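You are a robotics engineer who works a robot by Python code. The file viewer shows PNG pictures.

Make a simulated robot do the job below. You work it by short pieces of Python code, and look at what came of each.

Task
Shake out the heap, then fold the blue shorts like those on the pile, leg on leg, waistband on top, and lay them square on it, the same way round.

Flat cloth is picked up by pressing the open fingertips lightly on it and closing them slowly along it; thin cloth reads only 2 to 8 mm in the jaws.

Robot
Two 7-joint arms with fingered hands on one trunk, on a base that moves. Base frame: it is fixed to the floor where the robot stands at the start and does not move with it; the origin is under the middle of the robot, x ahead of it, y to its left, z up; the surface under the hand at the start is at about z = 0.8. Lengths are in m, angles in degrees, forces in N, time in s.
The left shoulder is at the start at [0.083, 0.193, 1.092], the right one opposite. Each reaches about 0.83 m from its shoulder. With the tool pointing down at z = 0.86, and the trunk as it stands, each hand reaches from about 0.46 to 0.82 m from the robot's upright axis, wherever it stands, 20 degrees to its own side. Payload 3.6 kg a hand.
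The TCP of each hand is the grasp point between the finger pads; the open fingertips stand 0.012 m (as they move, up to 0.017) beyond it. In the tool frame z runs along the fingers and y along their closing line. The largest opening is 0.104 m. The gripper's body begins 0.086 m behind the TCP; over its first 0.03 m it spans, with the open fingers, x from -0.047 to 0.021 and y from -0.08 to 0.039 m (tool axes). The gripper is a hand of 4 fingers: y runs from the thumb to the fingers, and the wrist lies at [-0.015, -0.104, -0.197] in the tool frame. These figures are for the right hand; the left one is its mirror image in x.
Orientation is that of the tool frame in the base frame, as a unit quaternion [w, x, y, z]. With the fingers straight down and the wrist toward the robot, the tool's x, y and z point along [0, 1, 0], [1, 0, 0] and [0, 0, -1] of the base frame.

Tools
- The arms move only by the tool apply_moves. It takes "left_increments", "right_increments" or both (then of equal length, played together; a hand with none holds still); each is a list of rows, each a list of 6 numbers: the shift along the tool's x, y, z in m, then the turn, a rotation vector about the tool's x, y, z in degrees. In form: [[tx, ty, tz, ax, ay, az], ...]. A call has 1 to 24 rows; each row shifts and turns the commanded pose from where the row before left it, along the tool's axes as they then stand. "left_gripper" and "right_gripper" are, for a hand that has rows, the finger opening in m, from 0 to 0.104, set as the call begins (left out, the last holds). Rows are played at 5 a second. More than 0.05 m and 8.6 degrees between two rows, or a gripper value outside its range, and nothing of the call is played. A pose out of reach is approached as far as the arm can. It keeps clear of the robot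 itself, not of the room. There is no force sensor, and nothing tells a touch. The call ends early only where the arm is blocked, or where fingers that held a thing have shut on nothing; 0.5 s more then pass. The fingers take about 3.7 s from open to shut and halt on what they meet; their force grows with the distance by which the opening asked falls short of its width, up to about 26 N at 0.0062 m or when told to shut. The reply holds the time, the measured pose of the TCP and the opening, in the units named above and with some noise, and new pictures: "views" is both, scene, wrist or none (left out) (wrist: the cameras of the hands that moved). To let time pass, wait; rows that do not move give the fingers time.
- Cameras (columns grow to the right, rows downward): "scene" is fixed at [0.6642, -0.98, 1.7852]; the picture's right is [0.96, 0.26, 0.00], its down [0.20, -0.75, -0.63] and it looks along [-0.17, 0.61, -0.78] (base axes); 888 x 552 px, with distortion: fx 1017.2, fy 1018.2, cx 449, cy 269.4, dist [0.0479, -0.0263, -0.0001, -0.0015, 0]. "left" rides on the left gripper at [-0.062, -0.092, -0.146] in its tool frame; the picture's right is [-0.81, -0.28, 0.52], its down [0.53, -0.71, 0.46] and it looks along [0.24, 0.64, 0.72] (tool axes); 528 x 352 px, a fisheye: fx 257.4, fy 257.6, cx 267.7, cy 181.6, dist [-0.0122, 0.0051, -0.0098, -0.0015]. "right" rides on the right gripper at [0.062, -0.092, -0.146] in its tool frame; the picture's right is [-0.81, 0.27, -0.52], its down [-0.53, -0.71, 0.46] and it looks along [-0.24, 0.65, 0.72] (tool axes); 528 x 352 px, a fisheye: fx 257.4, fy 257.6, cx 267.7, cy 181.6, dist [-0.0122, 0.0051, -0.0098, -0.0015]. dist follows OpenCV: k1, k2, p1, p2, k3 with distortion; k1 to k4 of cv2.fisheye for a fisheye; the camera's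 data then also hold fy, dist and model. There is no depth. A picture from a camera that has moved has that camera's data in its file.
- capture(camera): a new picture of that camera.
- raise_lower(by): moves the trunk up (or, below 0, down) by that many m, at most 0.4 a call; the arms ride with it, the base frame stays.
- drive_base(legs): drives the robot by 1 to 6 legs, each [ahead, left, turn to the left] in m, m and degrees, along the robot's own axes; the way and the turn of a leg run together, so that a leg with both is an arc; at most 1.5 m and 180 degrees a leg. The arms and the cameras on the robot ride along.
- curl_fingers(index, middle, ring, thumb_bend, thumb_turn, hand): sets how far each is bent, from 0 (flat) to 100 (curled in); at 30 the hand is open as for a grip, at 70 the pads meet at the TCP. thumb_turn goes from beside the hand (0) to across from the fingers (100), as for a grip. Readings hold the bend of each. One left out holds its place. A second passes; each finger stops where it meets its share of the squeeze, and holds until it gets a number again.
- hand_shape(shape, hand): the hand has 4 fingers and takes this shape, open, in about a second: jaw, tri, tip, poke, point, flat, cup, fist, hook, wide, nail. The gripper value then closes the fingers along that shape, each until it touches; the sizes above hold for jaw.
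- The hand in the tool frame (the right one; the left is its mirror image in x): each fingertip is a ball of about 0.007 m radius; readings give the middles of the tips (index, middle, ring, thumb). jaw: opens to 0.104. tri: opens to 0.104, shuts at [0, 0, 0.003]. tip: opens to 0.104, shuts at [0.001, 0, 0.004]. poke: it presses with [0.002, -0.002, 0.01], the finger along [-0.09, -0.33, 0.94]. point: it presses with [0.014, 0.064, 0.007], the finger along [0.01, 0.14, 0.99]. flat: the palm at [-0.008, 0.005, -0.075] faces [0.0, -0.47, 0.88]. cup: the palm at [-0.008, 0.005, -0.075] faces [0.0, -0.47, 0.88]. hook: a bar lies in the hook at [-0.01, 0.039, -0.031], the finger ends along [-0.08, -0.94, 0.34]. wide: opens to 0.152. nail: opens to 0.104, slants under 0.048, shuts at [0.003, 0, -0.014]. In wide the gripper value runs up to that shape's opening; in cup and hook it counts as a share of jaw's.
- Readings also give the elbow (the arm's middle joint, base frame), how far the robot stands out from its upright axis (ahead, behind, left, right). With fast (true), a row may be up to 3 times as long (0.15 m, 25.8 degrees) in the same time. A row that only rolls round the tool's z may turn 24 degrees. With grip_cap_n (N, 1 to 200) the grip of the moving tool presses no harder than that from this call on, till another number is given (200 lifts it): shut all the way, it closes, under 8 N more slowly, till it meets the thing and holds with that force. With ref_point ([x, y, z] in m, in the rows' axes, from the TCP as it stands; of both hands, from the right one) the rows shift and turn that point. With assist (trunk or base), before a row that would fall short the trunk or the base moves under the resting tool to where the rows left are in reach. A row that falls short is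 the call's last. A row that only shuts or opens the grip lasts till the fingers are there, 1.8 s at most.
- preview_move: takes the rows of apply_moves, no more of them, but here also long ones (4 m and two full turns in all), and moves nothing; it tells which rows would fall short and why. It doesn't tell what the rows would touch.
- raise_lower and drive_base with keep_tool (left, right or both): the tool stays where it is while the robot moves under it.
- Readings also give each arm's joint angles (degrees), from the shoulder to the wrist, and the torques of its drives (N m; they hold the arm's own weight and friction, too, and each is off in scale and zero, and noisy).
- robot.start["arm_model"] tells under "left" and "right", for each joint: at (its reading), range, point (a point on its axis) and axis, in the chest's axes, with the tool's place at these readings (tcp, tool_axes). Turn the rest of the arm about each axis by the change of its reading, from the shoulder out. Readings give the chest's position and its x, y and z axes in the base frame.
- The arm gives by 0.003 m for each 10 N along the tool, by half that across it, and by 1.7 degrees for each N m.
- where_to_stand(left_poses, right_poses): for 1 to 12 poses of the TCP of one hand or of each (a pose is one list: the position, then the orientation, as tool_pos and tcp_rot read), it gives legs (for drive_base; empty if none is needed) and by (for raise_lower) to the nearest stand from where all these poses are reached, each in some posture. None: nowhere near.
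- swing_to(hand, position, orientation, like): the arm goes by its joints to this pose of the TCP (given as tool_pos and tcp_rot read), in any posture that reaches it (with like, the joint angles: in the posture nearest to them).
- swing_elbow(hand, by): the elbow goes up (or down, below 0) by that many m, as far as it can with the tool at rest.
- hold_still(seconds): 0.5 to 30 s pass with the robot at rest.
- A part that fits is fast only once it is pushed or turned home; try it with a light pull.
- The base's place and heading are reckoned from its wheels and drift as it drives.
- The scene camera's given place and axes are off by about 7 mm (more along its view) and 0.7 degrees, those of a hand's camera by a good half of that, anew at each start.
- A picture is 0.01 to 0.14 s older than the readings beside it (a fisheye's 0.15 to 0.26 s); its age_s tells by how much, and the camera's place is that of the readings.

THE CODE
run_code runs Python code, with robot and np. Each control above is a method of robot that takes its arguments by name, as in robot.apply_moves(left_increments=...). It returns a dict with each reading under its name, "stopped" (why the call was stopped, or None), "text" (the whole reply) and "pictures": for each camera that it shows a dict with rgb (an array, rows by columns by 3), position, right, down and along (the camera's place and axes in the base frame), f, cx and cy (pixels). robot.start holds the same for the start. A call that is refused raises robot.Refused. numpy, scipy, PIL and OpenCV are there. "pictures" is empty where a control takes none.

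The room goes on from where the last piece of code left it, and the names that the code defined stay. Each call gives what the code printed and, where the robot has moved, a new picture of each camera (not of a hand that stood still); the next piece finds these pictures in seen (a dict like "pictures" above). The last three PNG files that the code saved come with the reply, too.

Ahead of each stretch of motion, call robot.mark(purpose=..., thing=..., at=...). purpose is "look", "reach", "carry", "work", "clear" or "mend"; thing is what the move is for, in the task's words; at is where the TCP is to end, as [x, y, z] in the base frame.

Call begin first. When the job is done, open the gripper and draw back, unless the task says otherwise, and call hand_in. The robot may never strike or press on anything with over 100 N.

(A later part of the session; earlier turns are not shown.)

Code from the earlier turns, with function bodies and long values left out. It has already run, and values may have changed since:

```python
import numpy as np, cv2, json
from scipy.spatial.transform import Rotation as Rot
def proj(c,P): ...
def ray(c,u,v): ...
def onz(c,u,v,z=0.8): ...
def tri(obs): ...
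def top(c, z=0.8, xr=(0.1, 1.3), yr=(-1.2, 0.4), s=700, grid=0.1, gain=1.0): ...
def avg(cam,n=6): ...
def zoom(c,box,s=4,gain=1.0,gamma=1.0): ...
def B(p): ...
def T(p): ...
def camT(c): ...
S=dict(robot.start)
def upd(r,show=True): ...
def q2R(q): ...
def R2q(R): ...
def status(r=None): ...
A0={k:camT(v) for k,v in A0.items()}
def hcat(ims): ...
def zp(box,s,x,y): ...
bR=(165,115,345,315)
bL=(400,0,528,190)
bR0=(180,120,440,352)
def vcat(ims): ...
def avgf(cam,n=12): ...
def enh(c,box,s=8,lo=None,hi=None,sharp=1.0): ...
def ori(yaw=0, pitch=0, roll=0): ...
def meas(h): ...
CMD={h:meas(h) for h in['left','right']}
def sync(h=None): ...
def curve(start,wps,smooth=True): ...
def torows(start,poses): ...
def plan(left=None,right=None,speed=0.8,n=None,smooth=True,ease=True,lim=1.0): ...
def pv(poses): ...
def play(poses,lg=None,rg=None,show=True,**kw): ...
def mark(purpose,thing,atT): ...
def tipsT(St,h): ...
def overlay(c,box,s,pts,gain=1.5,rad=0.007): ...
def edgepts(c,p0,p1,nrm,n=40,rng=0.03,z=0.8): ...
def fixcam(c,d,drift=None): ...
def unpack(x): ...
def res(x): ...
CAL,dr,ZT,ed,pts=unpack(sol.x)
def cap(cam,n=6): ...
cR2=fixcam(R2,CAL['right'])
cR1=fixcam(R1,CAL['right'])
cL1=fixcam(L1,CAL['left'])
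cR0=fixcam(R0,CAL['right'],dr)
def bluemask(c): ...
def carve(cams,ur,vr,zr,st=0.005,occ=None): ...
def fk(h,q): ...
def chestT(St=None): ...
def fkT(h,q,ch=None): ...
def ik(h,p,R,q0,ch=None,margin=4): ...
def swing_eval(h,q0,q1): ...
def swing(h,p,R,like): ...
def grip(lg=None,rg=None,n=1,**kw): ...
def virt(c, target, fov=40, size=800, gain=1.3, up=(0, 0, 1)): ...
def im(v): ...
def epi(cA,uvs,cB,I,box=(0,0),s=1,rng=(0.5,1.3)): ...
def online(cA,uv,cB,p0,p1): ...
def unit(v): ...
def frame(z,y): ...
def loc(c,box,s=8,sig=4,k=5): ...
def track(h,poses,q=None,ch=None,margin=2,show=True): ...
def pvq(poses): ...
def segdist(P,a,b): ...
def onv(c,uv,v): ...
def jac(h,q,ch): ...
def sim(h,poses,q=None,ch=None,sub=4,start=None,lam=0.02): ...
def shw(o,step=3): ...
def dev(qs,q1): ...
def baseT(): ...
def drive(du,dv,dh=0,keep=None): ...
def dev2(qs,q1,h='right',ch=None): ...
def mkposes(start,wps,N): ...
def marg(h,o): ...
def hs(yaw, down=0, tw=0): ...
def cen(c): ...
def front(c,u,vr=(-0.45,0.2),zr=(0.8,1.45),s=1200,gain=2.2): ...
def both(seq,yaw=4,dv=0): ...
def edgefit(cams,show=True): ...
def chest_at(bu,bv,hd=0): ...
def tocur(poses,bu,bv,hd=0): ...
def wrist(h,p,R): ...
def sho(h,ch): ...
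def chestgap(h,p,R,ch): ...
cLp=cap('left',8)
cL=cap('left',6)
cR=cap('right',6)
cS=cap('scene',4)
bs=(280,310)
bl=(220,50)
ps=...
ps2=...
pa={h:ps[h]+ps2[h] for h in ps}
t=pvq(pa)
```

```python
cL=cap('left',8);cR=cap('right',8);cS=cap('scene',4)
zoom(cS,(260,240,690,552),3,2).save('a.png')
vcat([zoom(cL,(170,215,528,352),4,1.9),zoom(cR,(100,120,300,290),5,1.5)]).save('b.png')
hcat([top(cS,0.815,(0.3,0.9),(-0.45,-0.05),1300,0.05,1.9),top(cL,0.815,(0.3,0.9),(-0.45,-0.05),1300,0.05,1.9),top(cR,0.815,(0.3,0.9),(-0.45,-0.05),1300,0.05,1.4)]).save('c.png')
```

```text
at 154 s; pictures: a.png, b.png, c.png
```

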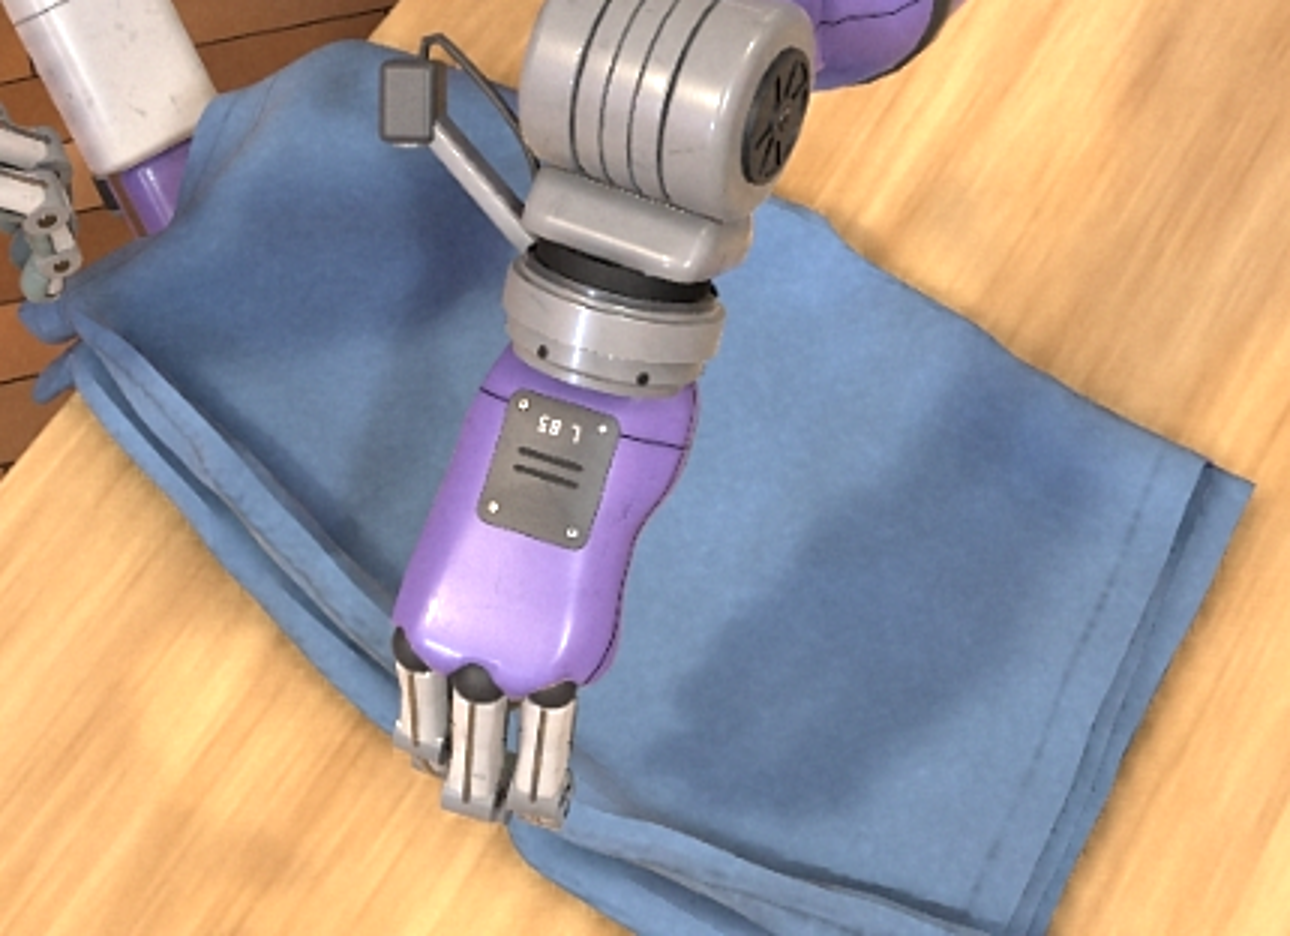

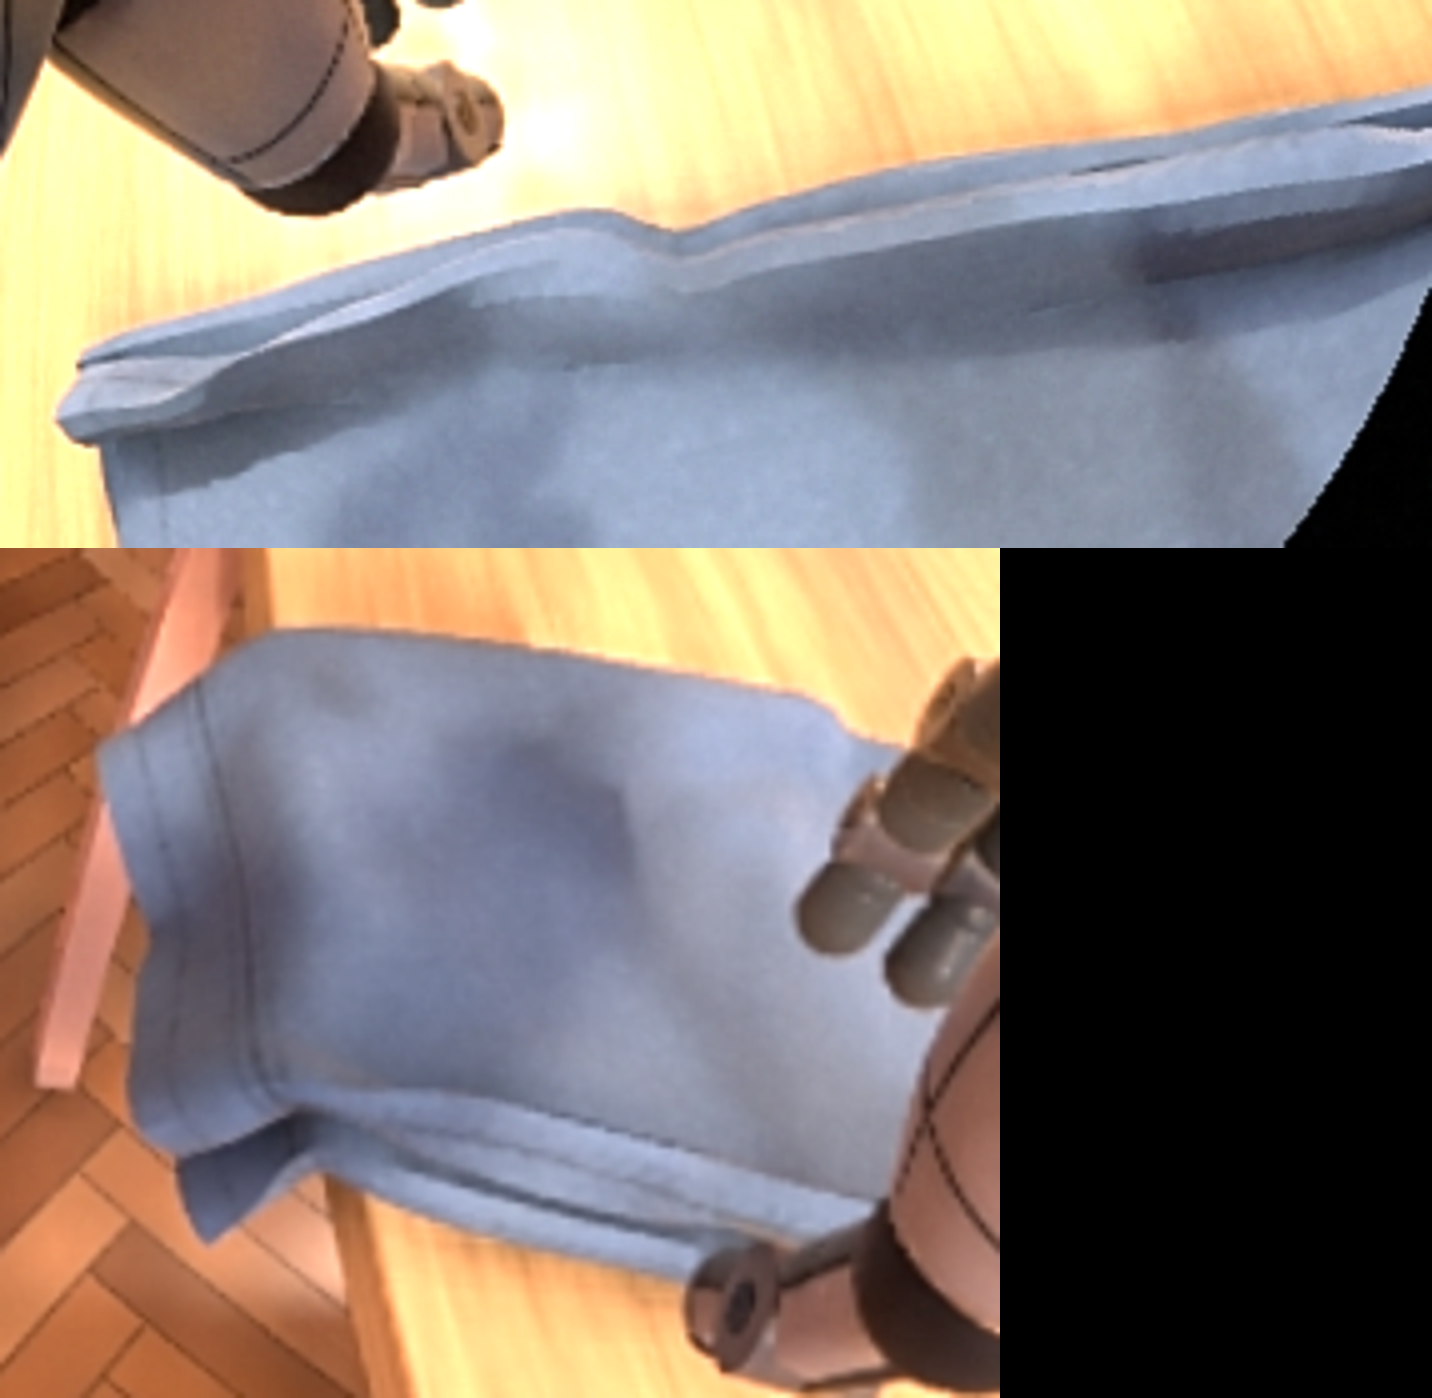

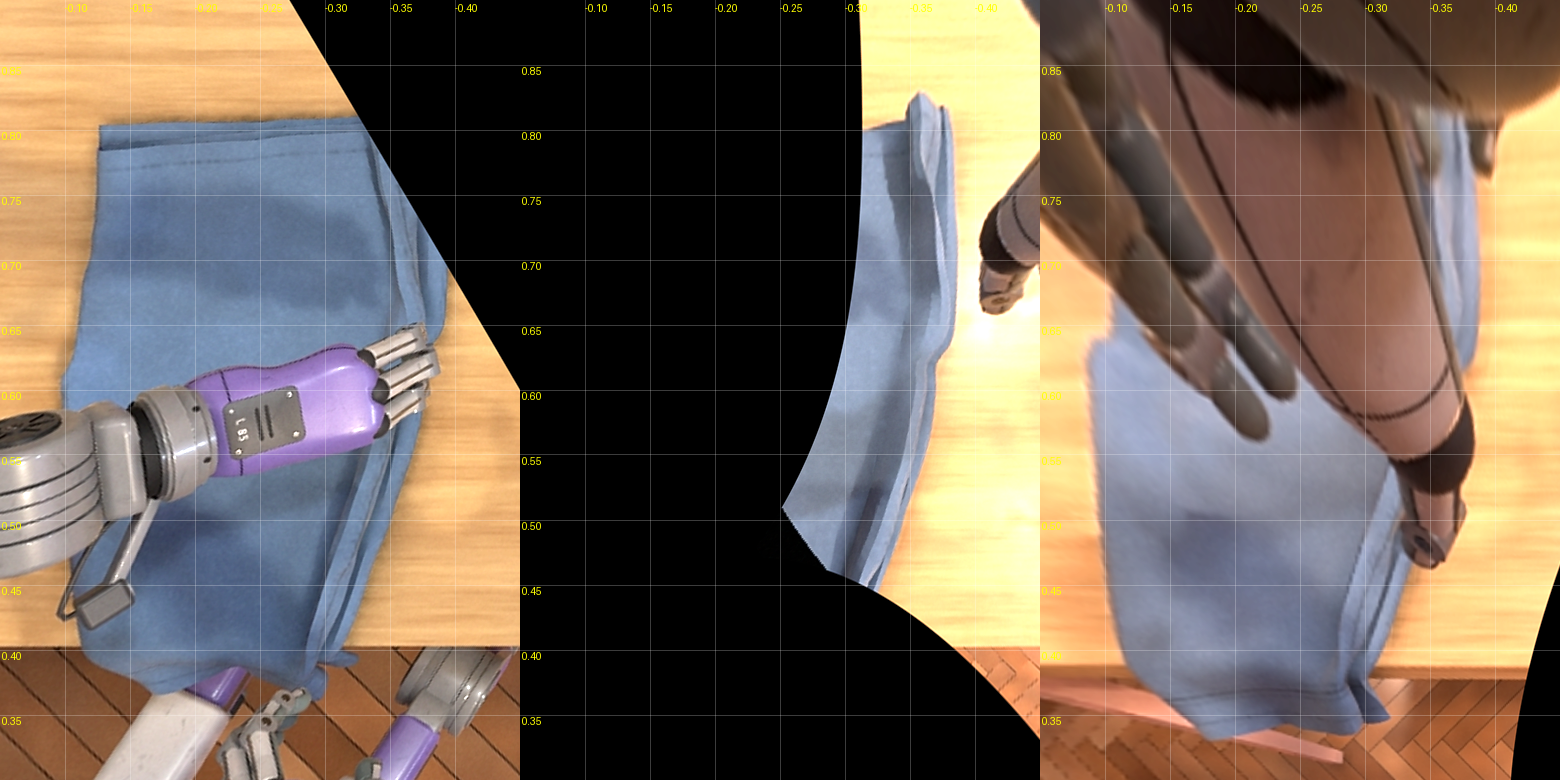

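```python
ps=plan(left=[((0.71,-0.34,0.895),ori(-78,4)),((0.772,-0.305,0.86),ori(-78,5)),((0.772,-0.305,0.833),ori(-78,5))],
        right=[((0.45,-0.30,0.90),ori(72,5)),((0.475,-0.268,0.86),ori(80,0)),((0.475,-0.268,0.833),ori(80,0))],speed=0.7)
ps2={'left':mkposes(ps['left'][-1],[((0.772,-0.325,0.829),ori(-78,5)),((0.772,-0.385,0.829),ori(-78,6)),((0.772,-0.408,0.84),ori(-76,8)),((0.76,-0.41,0.89),ori(-70,10))],9),
     'right':mkposes(ps['right'][-1],[((0.475,-0.285,0.829),ori(80,0)),((0.475,-0.342,0.829),ori(80,0)),((0.475,-0.368,0.84),ori(78,0)),((0.47,-0.375,0.89),ori(70,3))],9)}
pa={h:ps[h]+ps2[h] for h in ps}
for h in pa:
    o=sim(h,pa[h],lam=0.01,sub=2);print(h,len(o),o[-1][0].round(),marg(h,o),max(x[1] for x in o))
t=pvq(pa);print(t)
if 'every row' in t:
    mark('mend','upturned side seam of the blue shorts',(0.772,-0.408,0.84))
    r=play(pa,rg=0.014)
    cL=cap('left',6);cR=cap('right',6);cS=cap('scene',4)
    zoom(cS,(260,240,690,552),3,2).save('a.png')
    vcat([zoom(cL,(170,170,528,352),3,1.9),zoom(cR,(40,130,400,330),3,1.5)]).save('b.png')
```

```text
left 16 [114.  22. -78.  63.  82. -47.  -4.] (np.float64(40.0), 2) 0.006284057202750668
right 16 [113.  52. -79. 111. 112. -65. -45.] (np.float64(12.0), 4) 0.0023567357851517557
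every row is in reach
t 157.7 stopped None base [0.0906, -0.1241, -42.8] chest [0.1384, -0.1707, 1.1025] trunk [-0.323, 0.214]
  left T pos [ 0.759 -0.408  0.891] y [ 0.34 -0.92  0.19] z [ 0.06 -0.18 -0.98] w 0.0125 q [114.2, 23.4, -78.3, 64.5, 81.9, -46.0, -3.5]
  right T pos [ 0.47  -0.375  0.89 ] y [0.34 0.94 0.05] z [ 0.02  0.05 -1.  ] w 0.0133 q [112.2, 52.5, -78.2, 111.6, 111.7, -65.0, -44.7]
  err left [-1.4  2.   0.8] mm 0.9 deg
  err right [ 0.  -0.3 -0.2] mm 0.3 deg
at 158 s; pictures: scene, right, left, a.png, b.png
```

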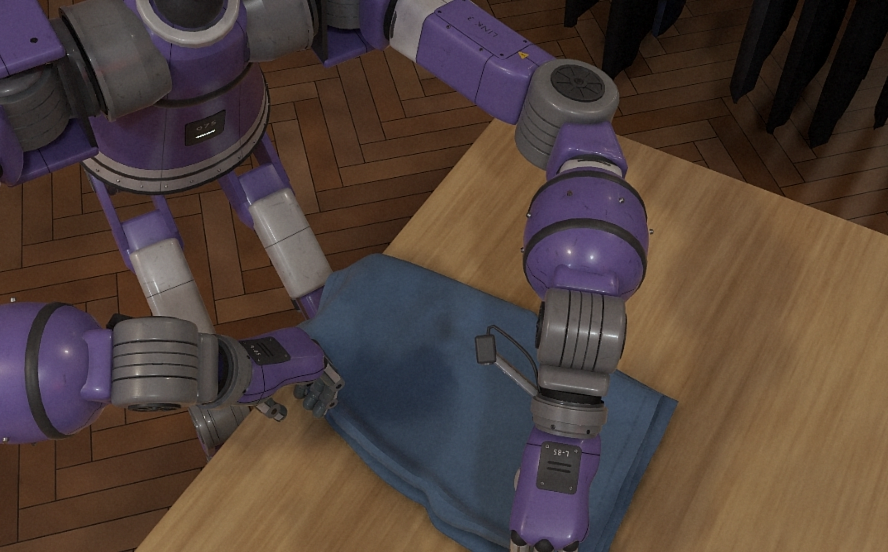

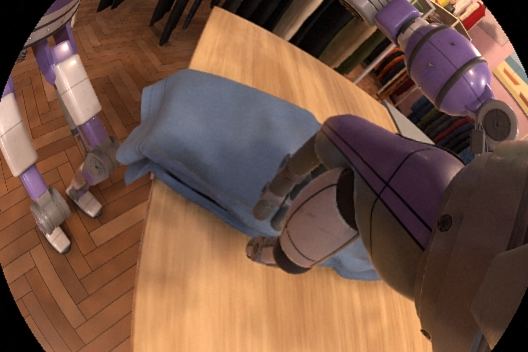

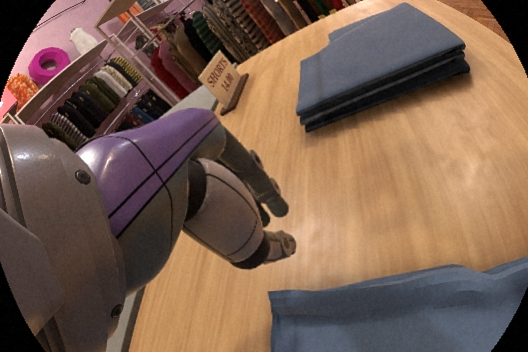

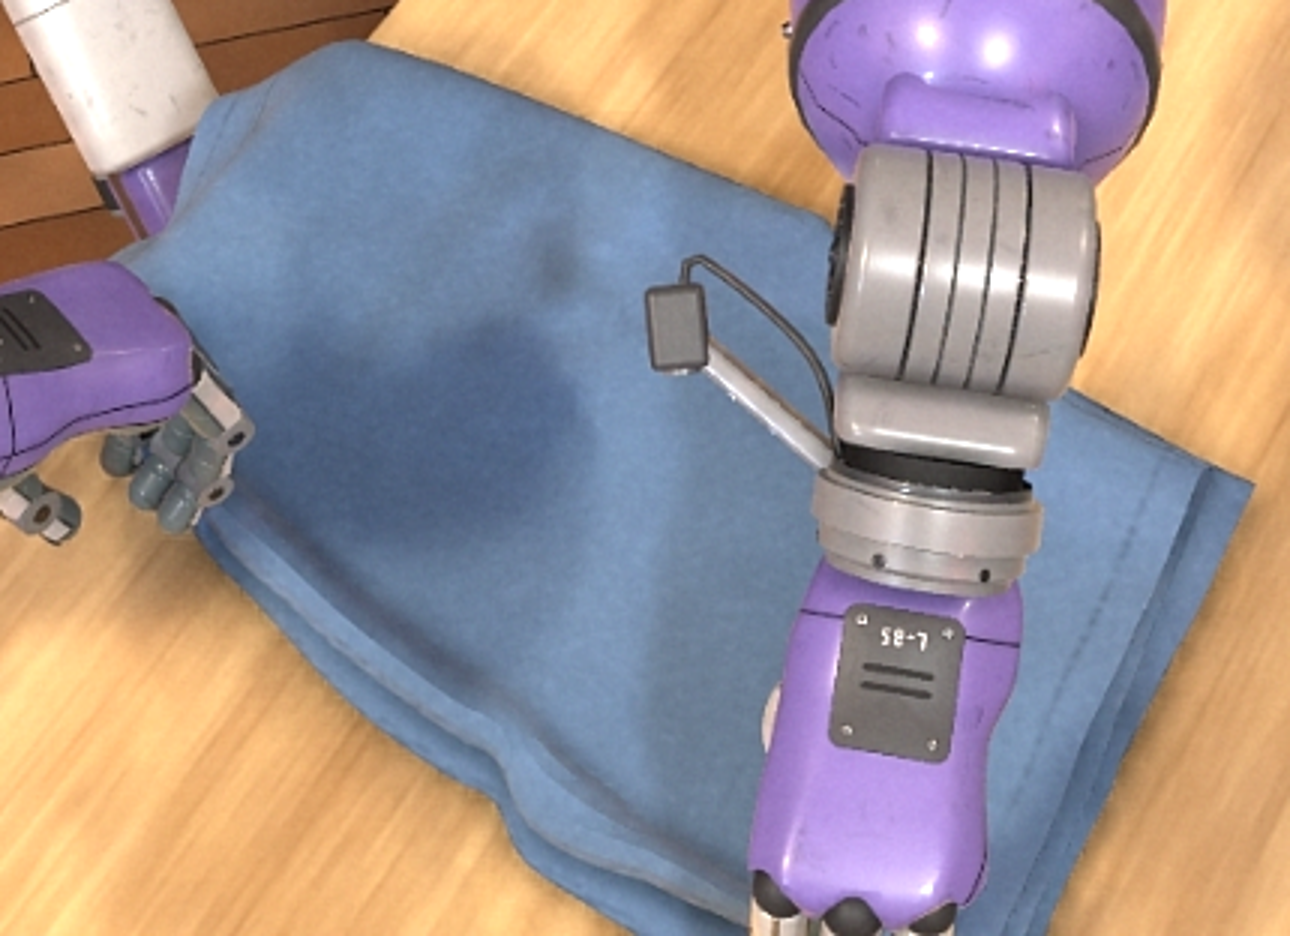

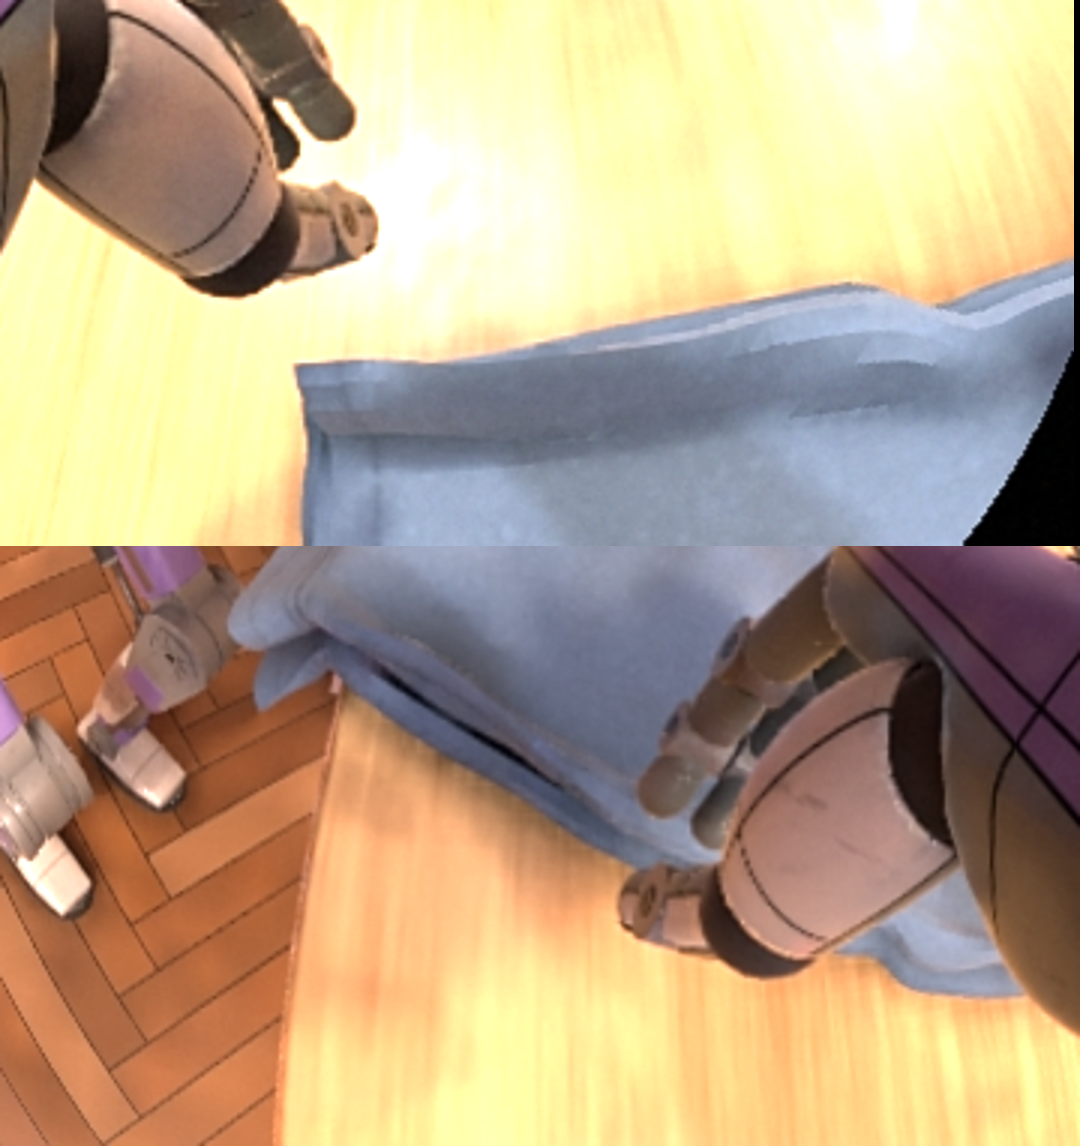

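```python
cLq=cap('left',12)
zoom(cLq,(285,0,485,145),6,1.9).save('a.png')
zoom(cLp,(235,0,365,105),8,1.9).save('b.png')
hcat([top(c,0.85,(0.45,0.85),(-0.98,-0.56),1300,0.05,1.8) for c in(cLq,cLp,cR1)]).save('c.png')
o=edgefit({'q':cLq,'p':cLp})
```

```text
q far 7 mean 1.0913 at -0.35 slope deg 0.0
p near 18 mean 0.3955 at -0.56 slope deg 0.09
p far 12 mean 1.0912 at -0.27 slope deg 0.15
at 158 s; pictures: a.png, b.png, c.png
```

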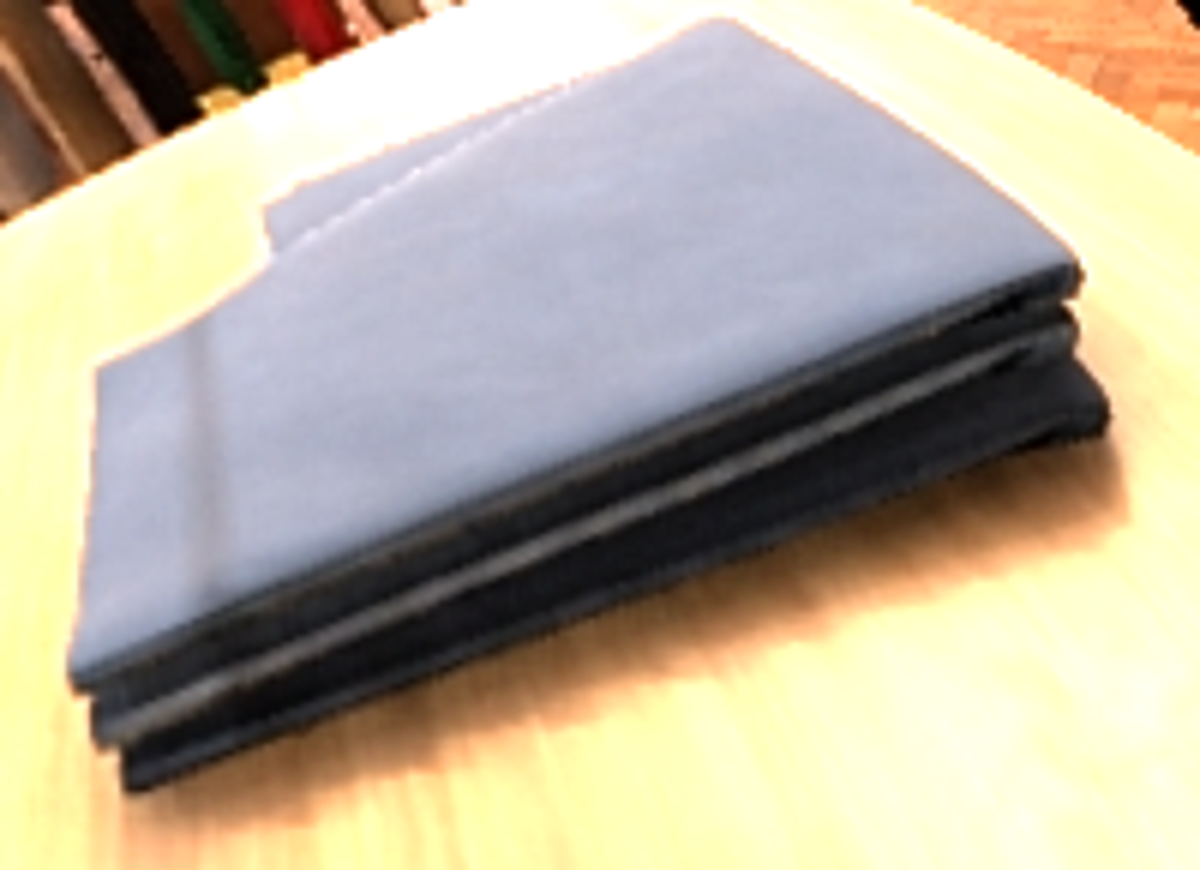

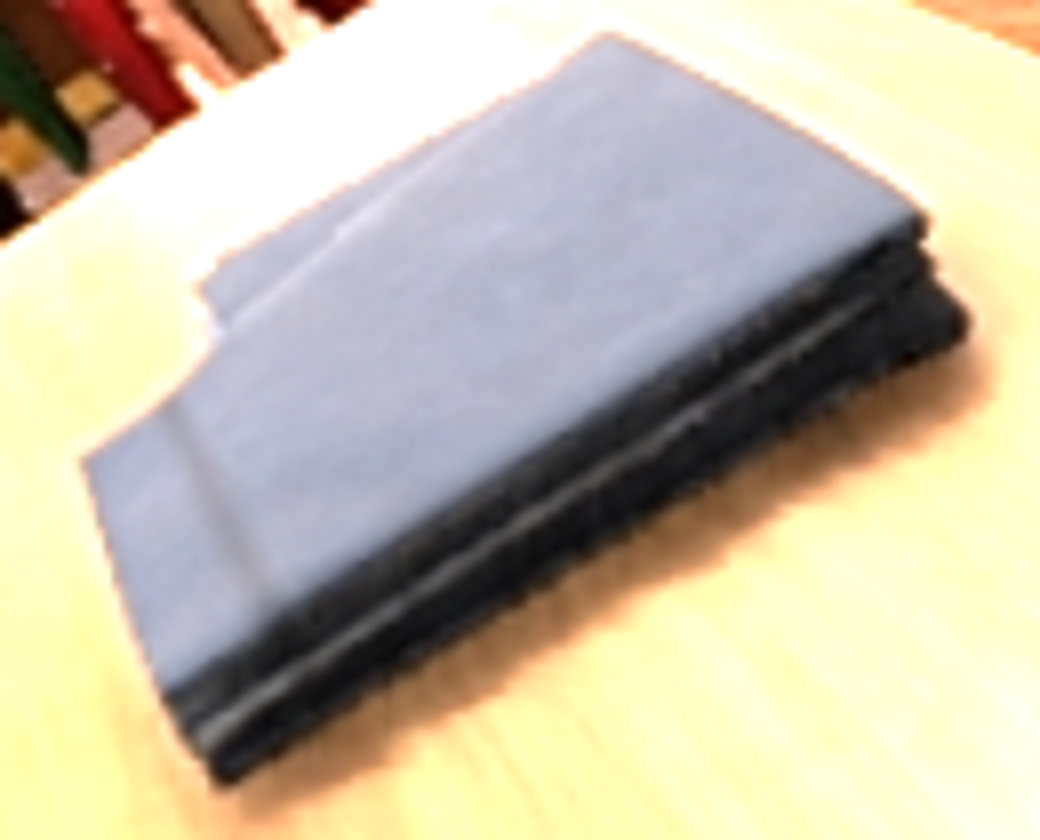

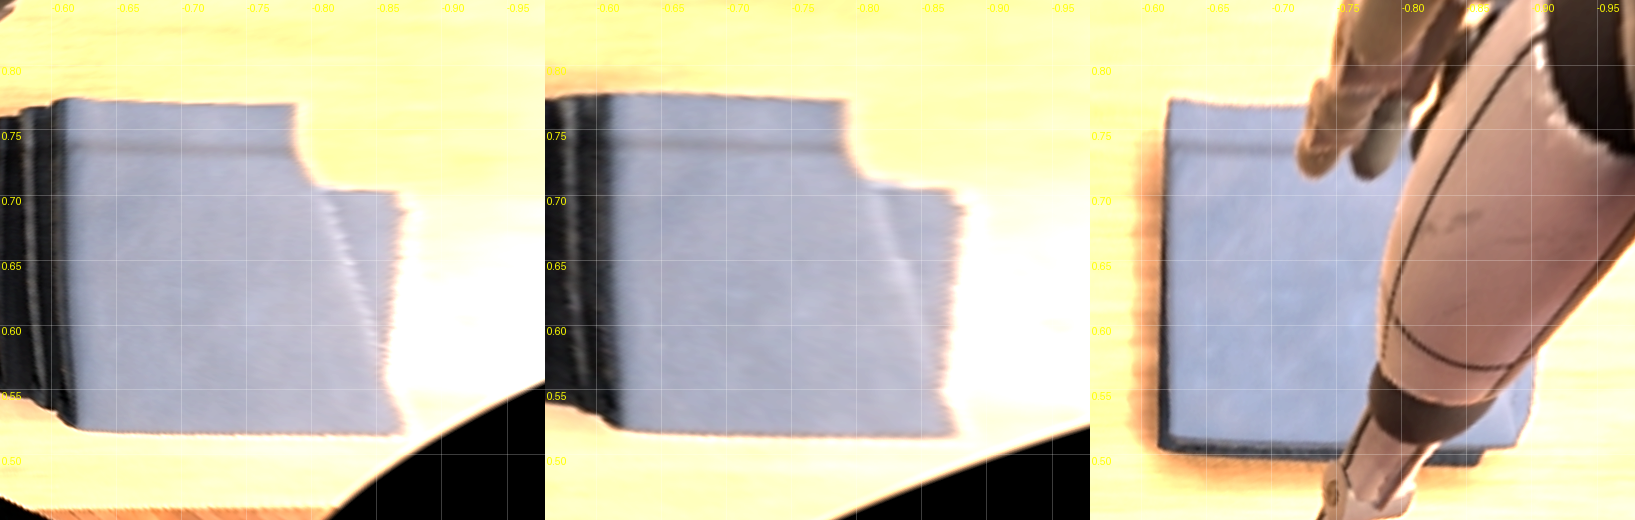

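```python
bq=(285,0);bp=(235,0)
PILE={}
for nm,ob in {'FL':[(cLq,*zp(bq,6,72,668)),(cLp,*zp(bp,8,160,695)),(cR1,*zp(bR,5,363,72)),(cL1,*zp(bL,6,70,420)),(cR2,339.5,258)],
 'NL':[(cLq,*zp(bq,6,1075,258)),(cLp,*zp(bp,8,922,210)),(cR1,*zp(bR,5,92,572)),(cL1,*zp(bL,6,705,955))],
 'FR':[(cLq,*zp(bq,6,98,368)),(cLp,*zp(bp,8,82,458)),(cL1,*zp(bL,6,402,210)),(cR0,*zp(bR0,4,886,735))],
 'NR':[(cLq,*zp(bq,6,728,18)),(cLp,*zp(bp,8,612,33)),(cR1,*zp(bR,5,732,912))],
 'hem':[(cLq,*zp(bq,6,265,205)),(cLp,*zp(bp,8,198,285)),(cR0,*zp(bR0,4,915,862))],
 'NLb':[(cLq,*zp(bq,6,1108,425)),(cLp,*zp(bp,8,966,335)),(cR1,*zp(bR,5,52,580)),(cL1,*zp(bL,6,635,1035))]}.items():
    P,e=tri(ob);PILE[nm]=P;print(nm,P,[x.tolist() for x in e])
cR=cap('right',12);cS=cap('scene',5)
hcat([zoom(cR,(100,55,240,200),7,1.6),zoom(cS,(300,235,400,340),8,2)]).save('a.png')
```

```text
FL [ 0.7788 -0.6224  0.8455] [[-1.3, -0.2], [-0.1, -0.9], [0.4, 0.3], [0.4, -0.2], [-2.8, -0.2]]
NL [ 0.517  -0.6246  0.8471] [[0.6, -0.2], [0.2, -0.2], [0.9, 0.5], [-1.1, -0.2]]
FR [ 0.7747 -0.8077  0.8437] [[-0.7, -0.7], [-0.7, -0.1], [0.5, 1.3], [-0.3, 0.1]]
NR [ 0.5098 -0.8892  0.843 ] [[-0.8, -0.3], [-0.1, -0.0], [-0.9, 0.7]]
hem [ 0.7029 -0.8751  0.8481] [[-0.7, -0.3], [-0.0, -0.0], [-0.5, 0.3]]
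NLb [ 0.5229 -0.6156  0.8088] [[-0.2, 0.2], [0.3, -0.3], [0.3, 0.2], [-0.5, 0.0]]
at 158 s; pictures: a.png
```

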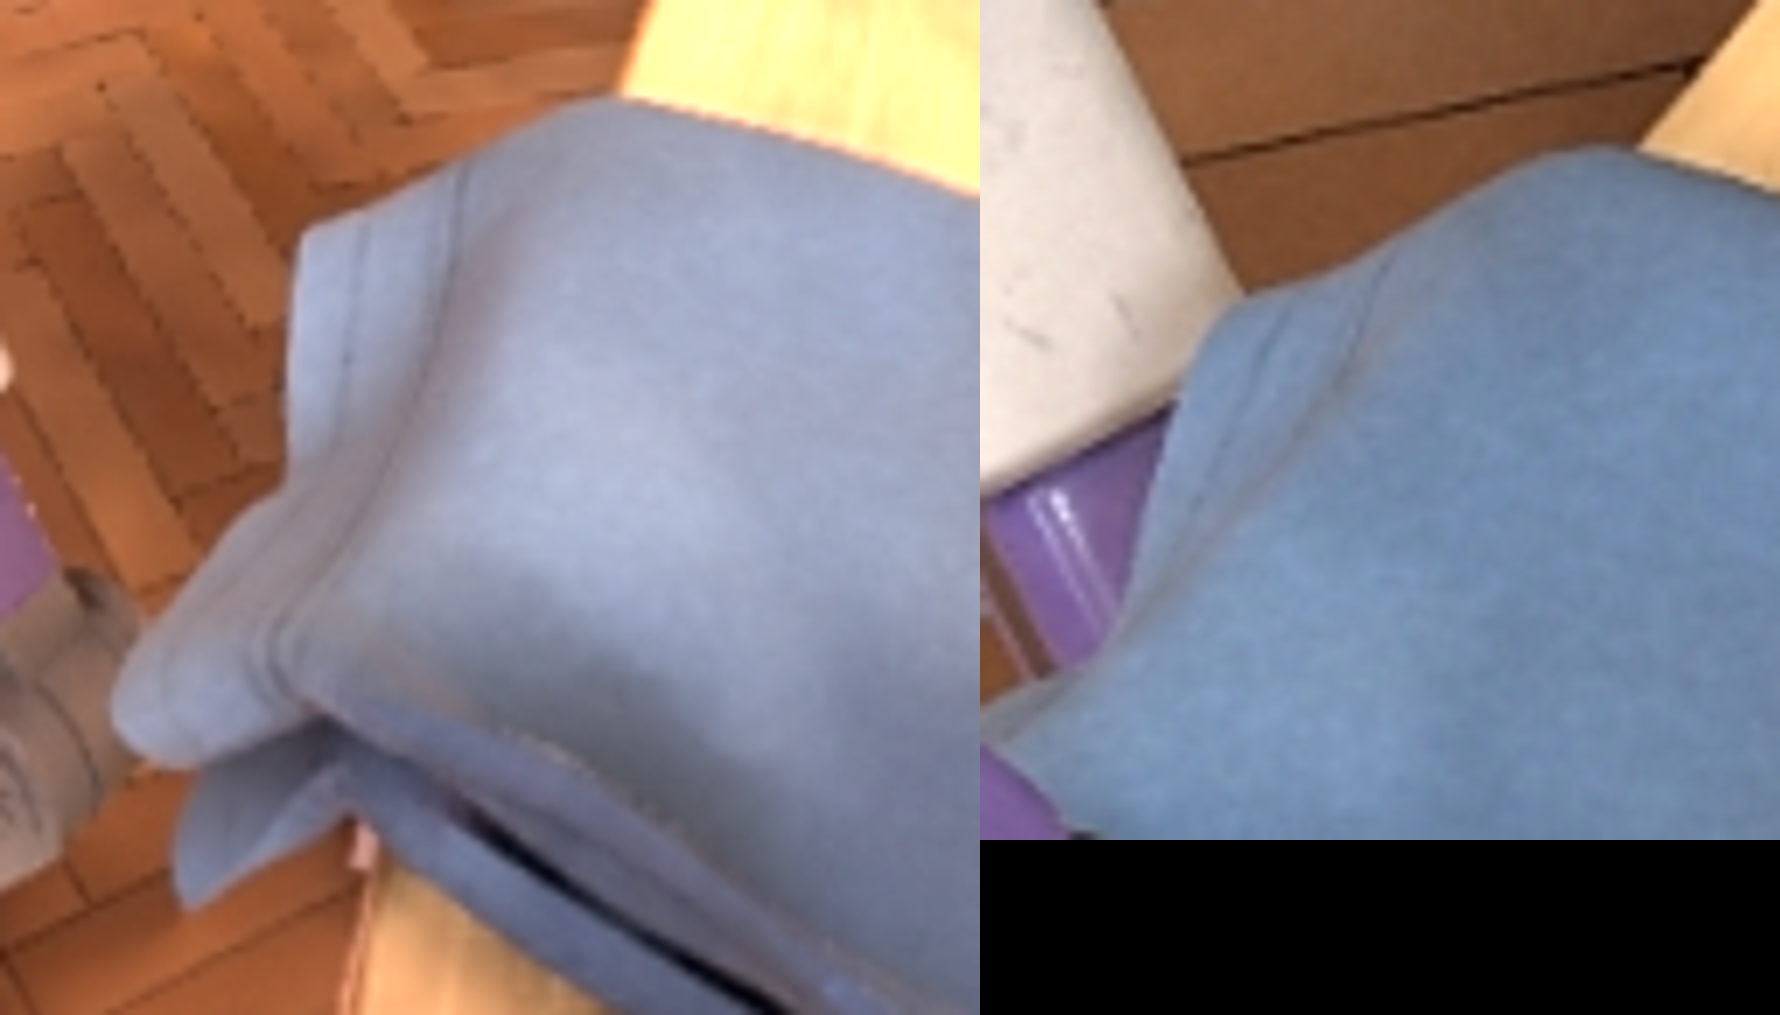

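```python
br=(100,55);bs=(300,235)
for nm,a,b in[('centre corner',zp(br,7,305,232),zp(bs,8,245,312)),('centre base',zp(br,7,470,160),zp(bs,8,420,245)),('centre at table',zp(br,7,600,98),zp(bs,8,620,147)),
              ('upper right',zp(br,7,130,745),zp((260,240),3,22,322)),('lower right',zp(br,7,188,908),zp((260,240),3,40,400))]:
    print(nm,tri([(cR,*a),(cS,*b)]))
```

```text
centre corner (array([ 0.3438, -0.146 ,  0.7763]), [array([0.4, 1.1]), array([-0.4, -1.3])])
centre base (array([ 0.3721, -0.1354,  0.7998]), [array([0.4, 1.4]), array([-0.5, -1.6])])
centre at table (array([ 0.393 , -0.109 ,  0.8086]), [array([0.3, 1.1]), array([-0.4, -1.3])])
upper right (array([ 0.3508, -0.2846,  0.7858]), [array([ 0. , -0.2]), array([0. , 0.2])])
lower right (array([ 0.3669, -0.2985,  0.7633]), [array([-0.1,  1.2]), array([ 0.4, -1. ])])
at 158 s; pictures: none, as the robot has not moved
```

```python
hcat([top(c,0.0,(-0.9,0.4),(-0.9,0.5),400,0.1,1.7) for c in(cS,fixcam(A0['scene'],CAL['scene']),cR)]).save('a.png')
def og(h,pitch,inw=22):
    s=1 if h=='right' else -1
    return ori(0,pitch)@Rot.from_euler('y',s*inw,degrees=True).as_matrix()
print(og('right',90)[:,2],og('left',90)[:,2])
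bA=(-0.30,-0.215,0);bB=(-0.13,-0.215,0)
vv_={'left':-0.15,'right':-0.275}
def foldkeys(h):
    v=vv_[h]
    k1=[((0.28,v+(0.03 if h=='left' else -0.03),0.79),og(h,78)),((0.372,v,0.785),og(h,78)),((0.33,v,0.85),og(h,65)),((0.19,v,0.92),og(h,40)),((0.275,v,1.0),og(h,25))]
    k2=[((0.445,v,1.0),og(h,25)),((0.54,v,0.94),og(h,8)),((0.595,v,0.85),og(h,-8))]
    return tocur(k1,*bA)+tocur(k2,*bB)
PP={}
for h in('left','right'):
    ks=foldkeys(h);poses=[];st=CMD[h]
    for k in ks:
        L,f=curve(st,[k]);n=max(1,int(np.ceil(L/0.9)));poses+=[f((i+1)/n) for i in range(n)];st=k
    o=sim(h,poses,lam=0.01,sub=3);print(h,marg(h,o),max(x[1] for x in o));shw(o,4)
    PP[h]=ks
print(pvq(PP))
```

```text
[ 0.9272  0.3746 -0.    ] [ 0.9272 -0.3746 -0.    ]
left (np.float64(2.0), 4) 13.901980461606971
0 [111.  30. -80.  76.  72. -38.   8.] 0.0 0.0 [0.59 0.02 1.04]
4 [ 70.  39. -51. 100.   7. -20.  44.] 0.0 0.0 [0.51 0.11 0.9 ]
8 [ 33.  10. -11.  93. -19.  21.  34.] 0.0 0.0 [0.33 0.06 0.78]
12 [ 50.  -1.  -6.  63. -18.  38.  26.] 0.0 0.0 [ 0.38 -0.03  0.8 ]
16 [ 36.  20. -22. 125.  -9. -31.  41.] 0.0 0.0 [0.37 0.1  0.8 ]
20 [ 62.  20. -20. 134.  17. -82.  41.] 0.0 0.0 [0.48 0.04 0.85]
24 [ 79.  15. -20. 105.  27. -86.  37.] 0.0 0.0 [ 0.53 -0.01  0.9 ]
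28 [ 95.   6. -22.  51.  34. -76.  24.] 0.0 0.0 [ 0.55 -0.08  0.97]
right (np.float64(1.0), 5) 230.08872796859188
0 [109.  56. -77. 113. 111. -57. -45.] 0.0 0.0 [ 0.16 -0.61  1.05]
4 [ 90.  65. -74. 117. 112. -22. -56.] 0.0 0.0 [ 0.1  -0.61  1.01]
8 [ 42.  47. -32. 112. 129. -10. -94.] 0.0 0.0 [ 0.06 -0.53  0.88]
12 [  30.    2.   -2.   94.  136.  -32. -128.] 0.0 0.0 [ 0.11 -0.32  0.78]
16 [  50.  -10.    7.   62.  140.  -42. -144.] 0.0 0.0 [ 0.23 -0.32  0.81]
20 [  43.   30.  -33.  125.  156.   35. -115.] 0.0 0.0 [ 0.1  -0.47  0.82]
24 [104.  65. -99. 133. 163.  51. -64.] 113.0 5.7 [ 0.11 -0.61  1.03]
28 [104.  51. -99.  82. 163.   7. -50.] 230.1 11.6 [ 0.18 -0.6   1.01]
32 [ 127.   18. -112.   51.  107.  -41.   38.] 0.0 0.0 [ 0.34 -0.51  1.1 ]
left hand would fall short: row 4 (row 4: joint 4 at its end (1 is at the shoulder); short by 0.004 m and 1.0 degrees; another posture of the arm reaches the last pose; with assist the robot looks for a place from which the rows are in reach) | right hand would fall short: row 4, 5, 6, 7, 8 (row 4: joint 4, 5 at its end (1 is at the shoulder); short by 0.005 m and 1.0 degrees; another posture of the arm reaches the last pose; with assist the robot looks for a place from which the rows are in reach)
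at 158 s; pictures: scene, a.png
```

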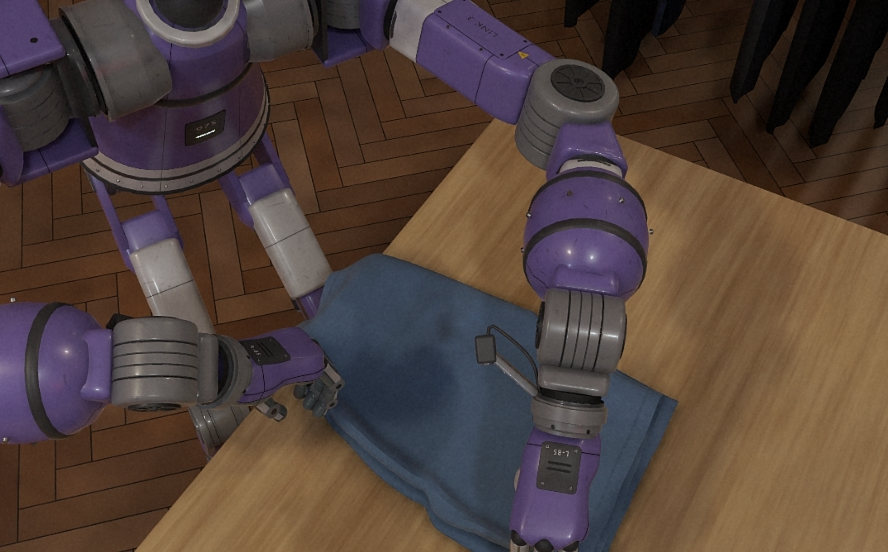

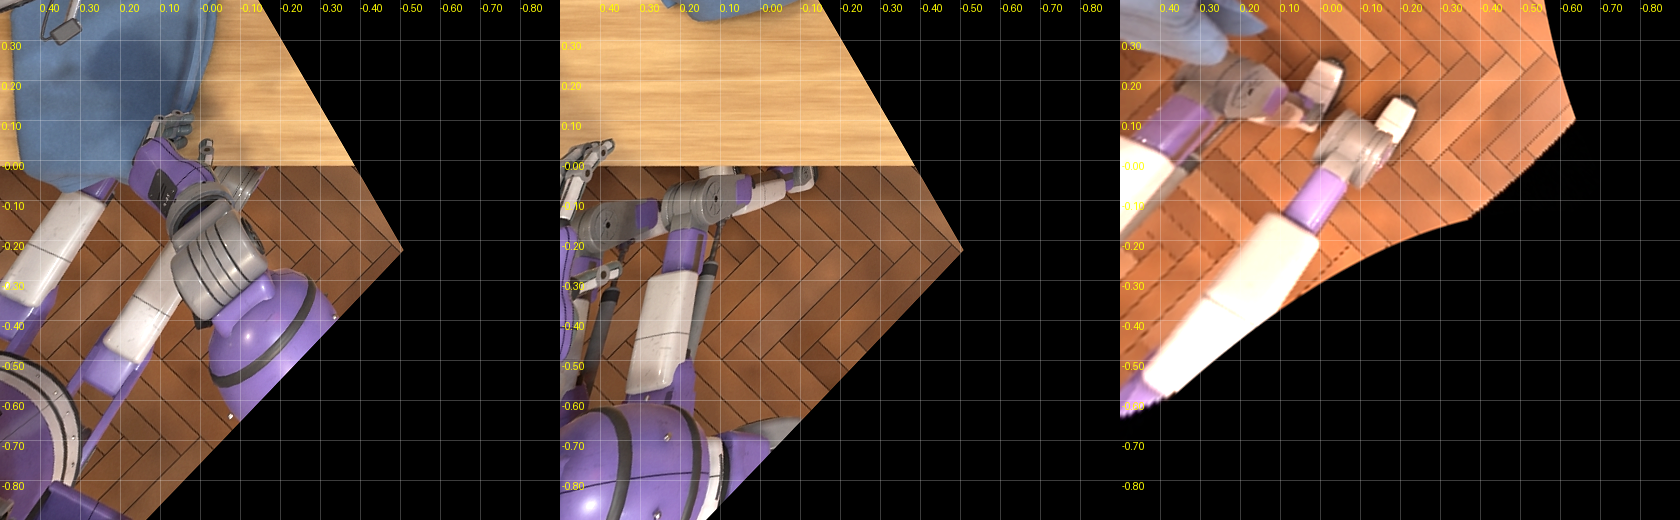

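```python
bA=(-0.30,-0.215,0);bB=(-0.13,-0.215,0)
def chain(st,ks,sp=0.9):
    poses=[]
    for k in ks:
        L,f=curve(st,[k]);n=max(1,int(np.ceil(L/sp)));poses+=[f((i+1)/n) for i in range(n)];st=k
    return poses
def foldkeys(h,w0):
    v=vv_[h]
    k1=w0+[((0.28,v+(0.03 if h=='left' else -0.03),0.79),og(h,78)),((0.372,v,0.785),og(h,78)),((0.33,v,0.86),og(h,62)),((0.19,v,0.955),og(h,30)),((0.275,v,1.01),og(h,22))]
    k2=[((0.445,v,1.01),og(h,22)),((0.54,v,0.94),og(h,8)),((0.595,v,0.85),og(h,-8))]
    return tocur(k1,*bA)+tocur(k2,*bB)
for w0 in([((0.22,-0.32,0.87),ori(20,25))],[((0.22,-0.33,0.87),ori(10,35))],[((0.22,-0.33,0.86),ori(25,45))]):
    h='right';ks=foldkeys(h,w0);o=sim(h,chain(CMD[h],ks),lam=0.01,sub=3);print(h,marg(h,o),max(x[1] for x in o));shw(o,5)
h='left';ks=foldkeys(h,[((0.33,-0.14,0.885),ori(-30,30))]);o=sim(h,chain(CMD[h],ks),lam=0.01,sub=3);print(h,marg(h,o),max(x[1] for x in o));shw(o,5)
```

```text
right (np.float64(0.0), 4) 7.718529172222724
0 [111.  55. -78. 114. 109. -59. -39.] 0.0 0.0 [ 0.17 -0.61  1.06]
5 [106.  64. -81. 127.  69. -38.  11.] 0.0 0.0 [ 0.12 -0.62  1.05]
10 [ 89.  58. -71. 134.  16. -60.  66.] 0.0 0.0 [ 0.13 -0.6   0.99]
15 [ 53.  46. -58. 109. -79. -39. 123.] 0.0 0.0 [ 0.09 -0.53  0.88]
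20 [  68.   23.  -67.   62. -113.  -53.  163.] 0.0 0.0 [ 0.22 -0.48  0.85]
25 [ 67.  45. -57. 124. -26. -48.  89.] 0.0 0.0 [ 0.14 -0.55  0.9 ]
30 [ 92.  44. -50. 132.  31. -77.  74.] 0.0 0.0 [ 0.2  -0.58  0.98]
35 [100.  31. -53.  91.  48. -68.  55.] 0.0 0.0 [ 0.27 -0.55  1.  ]
38 [104.  15. -55.  51.  60. -64.  35.] 0.0 0.0 [ 0.34 -0.5   1.01]
right (np.float64(0.0), 4) 7.7187171156787215
0 [111.  56. -78. 115. 108. -59. -39.] 0.0 0.0 [ 0.16 -0.61  1.06]
5 [102.  67. -79. 130.  60. -35.  15.] 0.0 0.0 [ 0.1  -0.62  1.04]
10 [ 78.  59. -66. 138.  -0. -61.  69.] 0.0 0.0 [ 0.11 -0.59  0.97]
15 [ 55.  46. -63. 110. -76. -46. 121.] 0.0 0.0 [ 0.1  -0.54  0.88]
20 [  70.   23.  -70.   62. -109.  -55.  162.] 0.0 0.0 [ 0.22 -0.48  0.86]
25 [ 70.  46. -61. 124. -27. -50.  92.] 0.0 0.0 [ 0.14 -0.56  0.91]
30 [ 95.  46. -54. 132.  31. -75.  77.] 0.0 0.0 [ 0.2  -0.59  1.  ]
35 [102.  32. -57.  91.  49. -66.  57.] 0.0 0.0 [ 0.27 -0.56  1.01]
38 [105.  16. -59.  51.  62. -63.  36.] 0.0 0.0 [ 0.34 -0.5   1.01]
right (np.float64(0.0), 4) 7.716890128083164
0 [110.  56. -78. 114. 110. -58. -42.] 0.0 0.0 [ 0.16 -0.61  1.05]
5 [ 98.  70. -79. 127.  70. -22.  -1.] 0.0 0.0 [ 0.08 -0.61  1.04]
10 [ 44.  53. -36. 131. -10. -33.  59.] 0.0 0.0 [ 0.04 -0.55  0.9 ]
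15 [ 31.  -5.   3.  87. -39.  38.  43.] 0.0 0.0 [ 0.13 -0.29  0.78]
20 [ 41.   2. -11.  92. -43.   9.  57.] 0.0 0.0 [ 0.16 -0.35  0.79]
25 [ 57.  35. -35. 140.   3. -68.  59.] 0.0 0.0 [ 0.14 -0.51  0.86]
30 [ 83.  27. -30. 124.  30. -88.  54.] 0.0 0.0 [ 0.25 -0.53  0.93]
35 [ 94.  14. -35.  68.  41. -75.  35.] 0.0 0.0 [ 0.32 -0.49  0.96]
36 [ 98.   9. -35.  51.  44. -72.  29.] 0.0 0.0 [ 0.35 -0.47  0.98]
left (np.float64(2.0), 4) 16.35485754164756
0 [113.  31. -80.  78.  72. -41.  10.] 0.0 0.0 [0.59 0.03 1.04]
5 [ 71.  47. -55. 111.  -5. -28.  63.] 0.0 0.0 [0.52 0.15 0.92]
10 [ 31.  -6.   6.  87. -42.  39.  46.] 0.0 0.0 [ 0.28 -0.    0.78]
15 [ 41.   3. -10.  92. -48.  10.  63.] 0.0 0.0 [0.35 0.01 0.79]
20 [ 59.  41. -37. 140.   4. -67.  64.] 0.0 0.0 [0.49 0.14 0.88]
25 [ 85.  33. -33. 124.  33. -85.  57.] 0.0 0.0 [0.56 0.07 0.94]
30 [ 95.  18. -39.  69.  45. -73.  37.] 0.0 0.0 [ 0.56 -0.03  0.97]
31 [ 99.  12. -39.  51.  48. -70.  30.] 0.0 0.0 [ 0.56 -0.06  0.99]
at 158 s; pictures: none, as the robot has not moved
```

```python
b,h=baseT()
mark('reach','waistband of the blue shorts',(0.372,-0.215,0.785))
r=drive(bA[0]-b[0],bA[1]-b[1],0-h)
cS=cap('scene',4);cR=cap('right',8);cL=cap('left',6)
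o=edgefit({'L':cL,'R':cR})
top(cS,0.812,(0.3,0.9),(-0.45,-0.0),1500,0.05,1.9).save('a.png')
```

```text
t 160.6 stopped None base [-0.3404, -0.13, -15.2] chest [-0.2785, -0.1448, 1.1026] trunk [-0.322, 0.214]
  left T pos [ 0.413 -0.19   0.891] y [ 0.73 -0.66  0.19] z [ 0.14 -0.13 -0.98] w 0.0125 q [114.2, 23.3, -78.2, 64.2, 82.0, -46.1, -3.8]
  right T pos [ 0.142 -0.296  0.89 ] y [-0.14  0.99  0.05] z [-0.    0.05 -1.  ] w 0.0133 q [112.2, 52.4, -78.2, 111.5, 111.8, -65.0, -44.7]
base T (array([-0.2944, -0.2147]), np.float64(0.0))
L near 20 mean 0.3925 at -0.59 slope deg 0.25
L far 14 mean 1.0964 at -0.69 slope deg 0.04
at 161 s; pictures: scene, right, left, a.png
```

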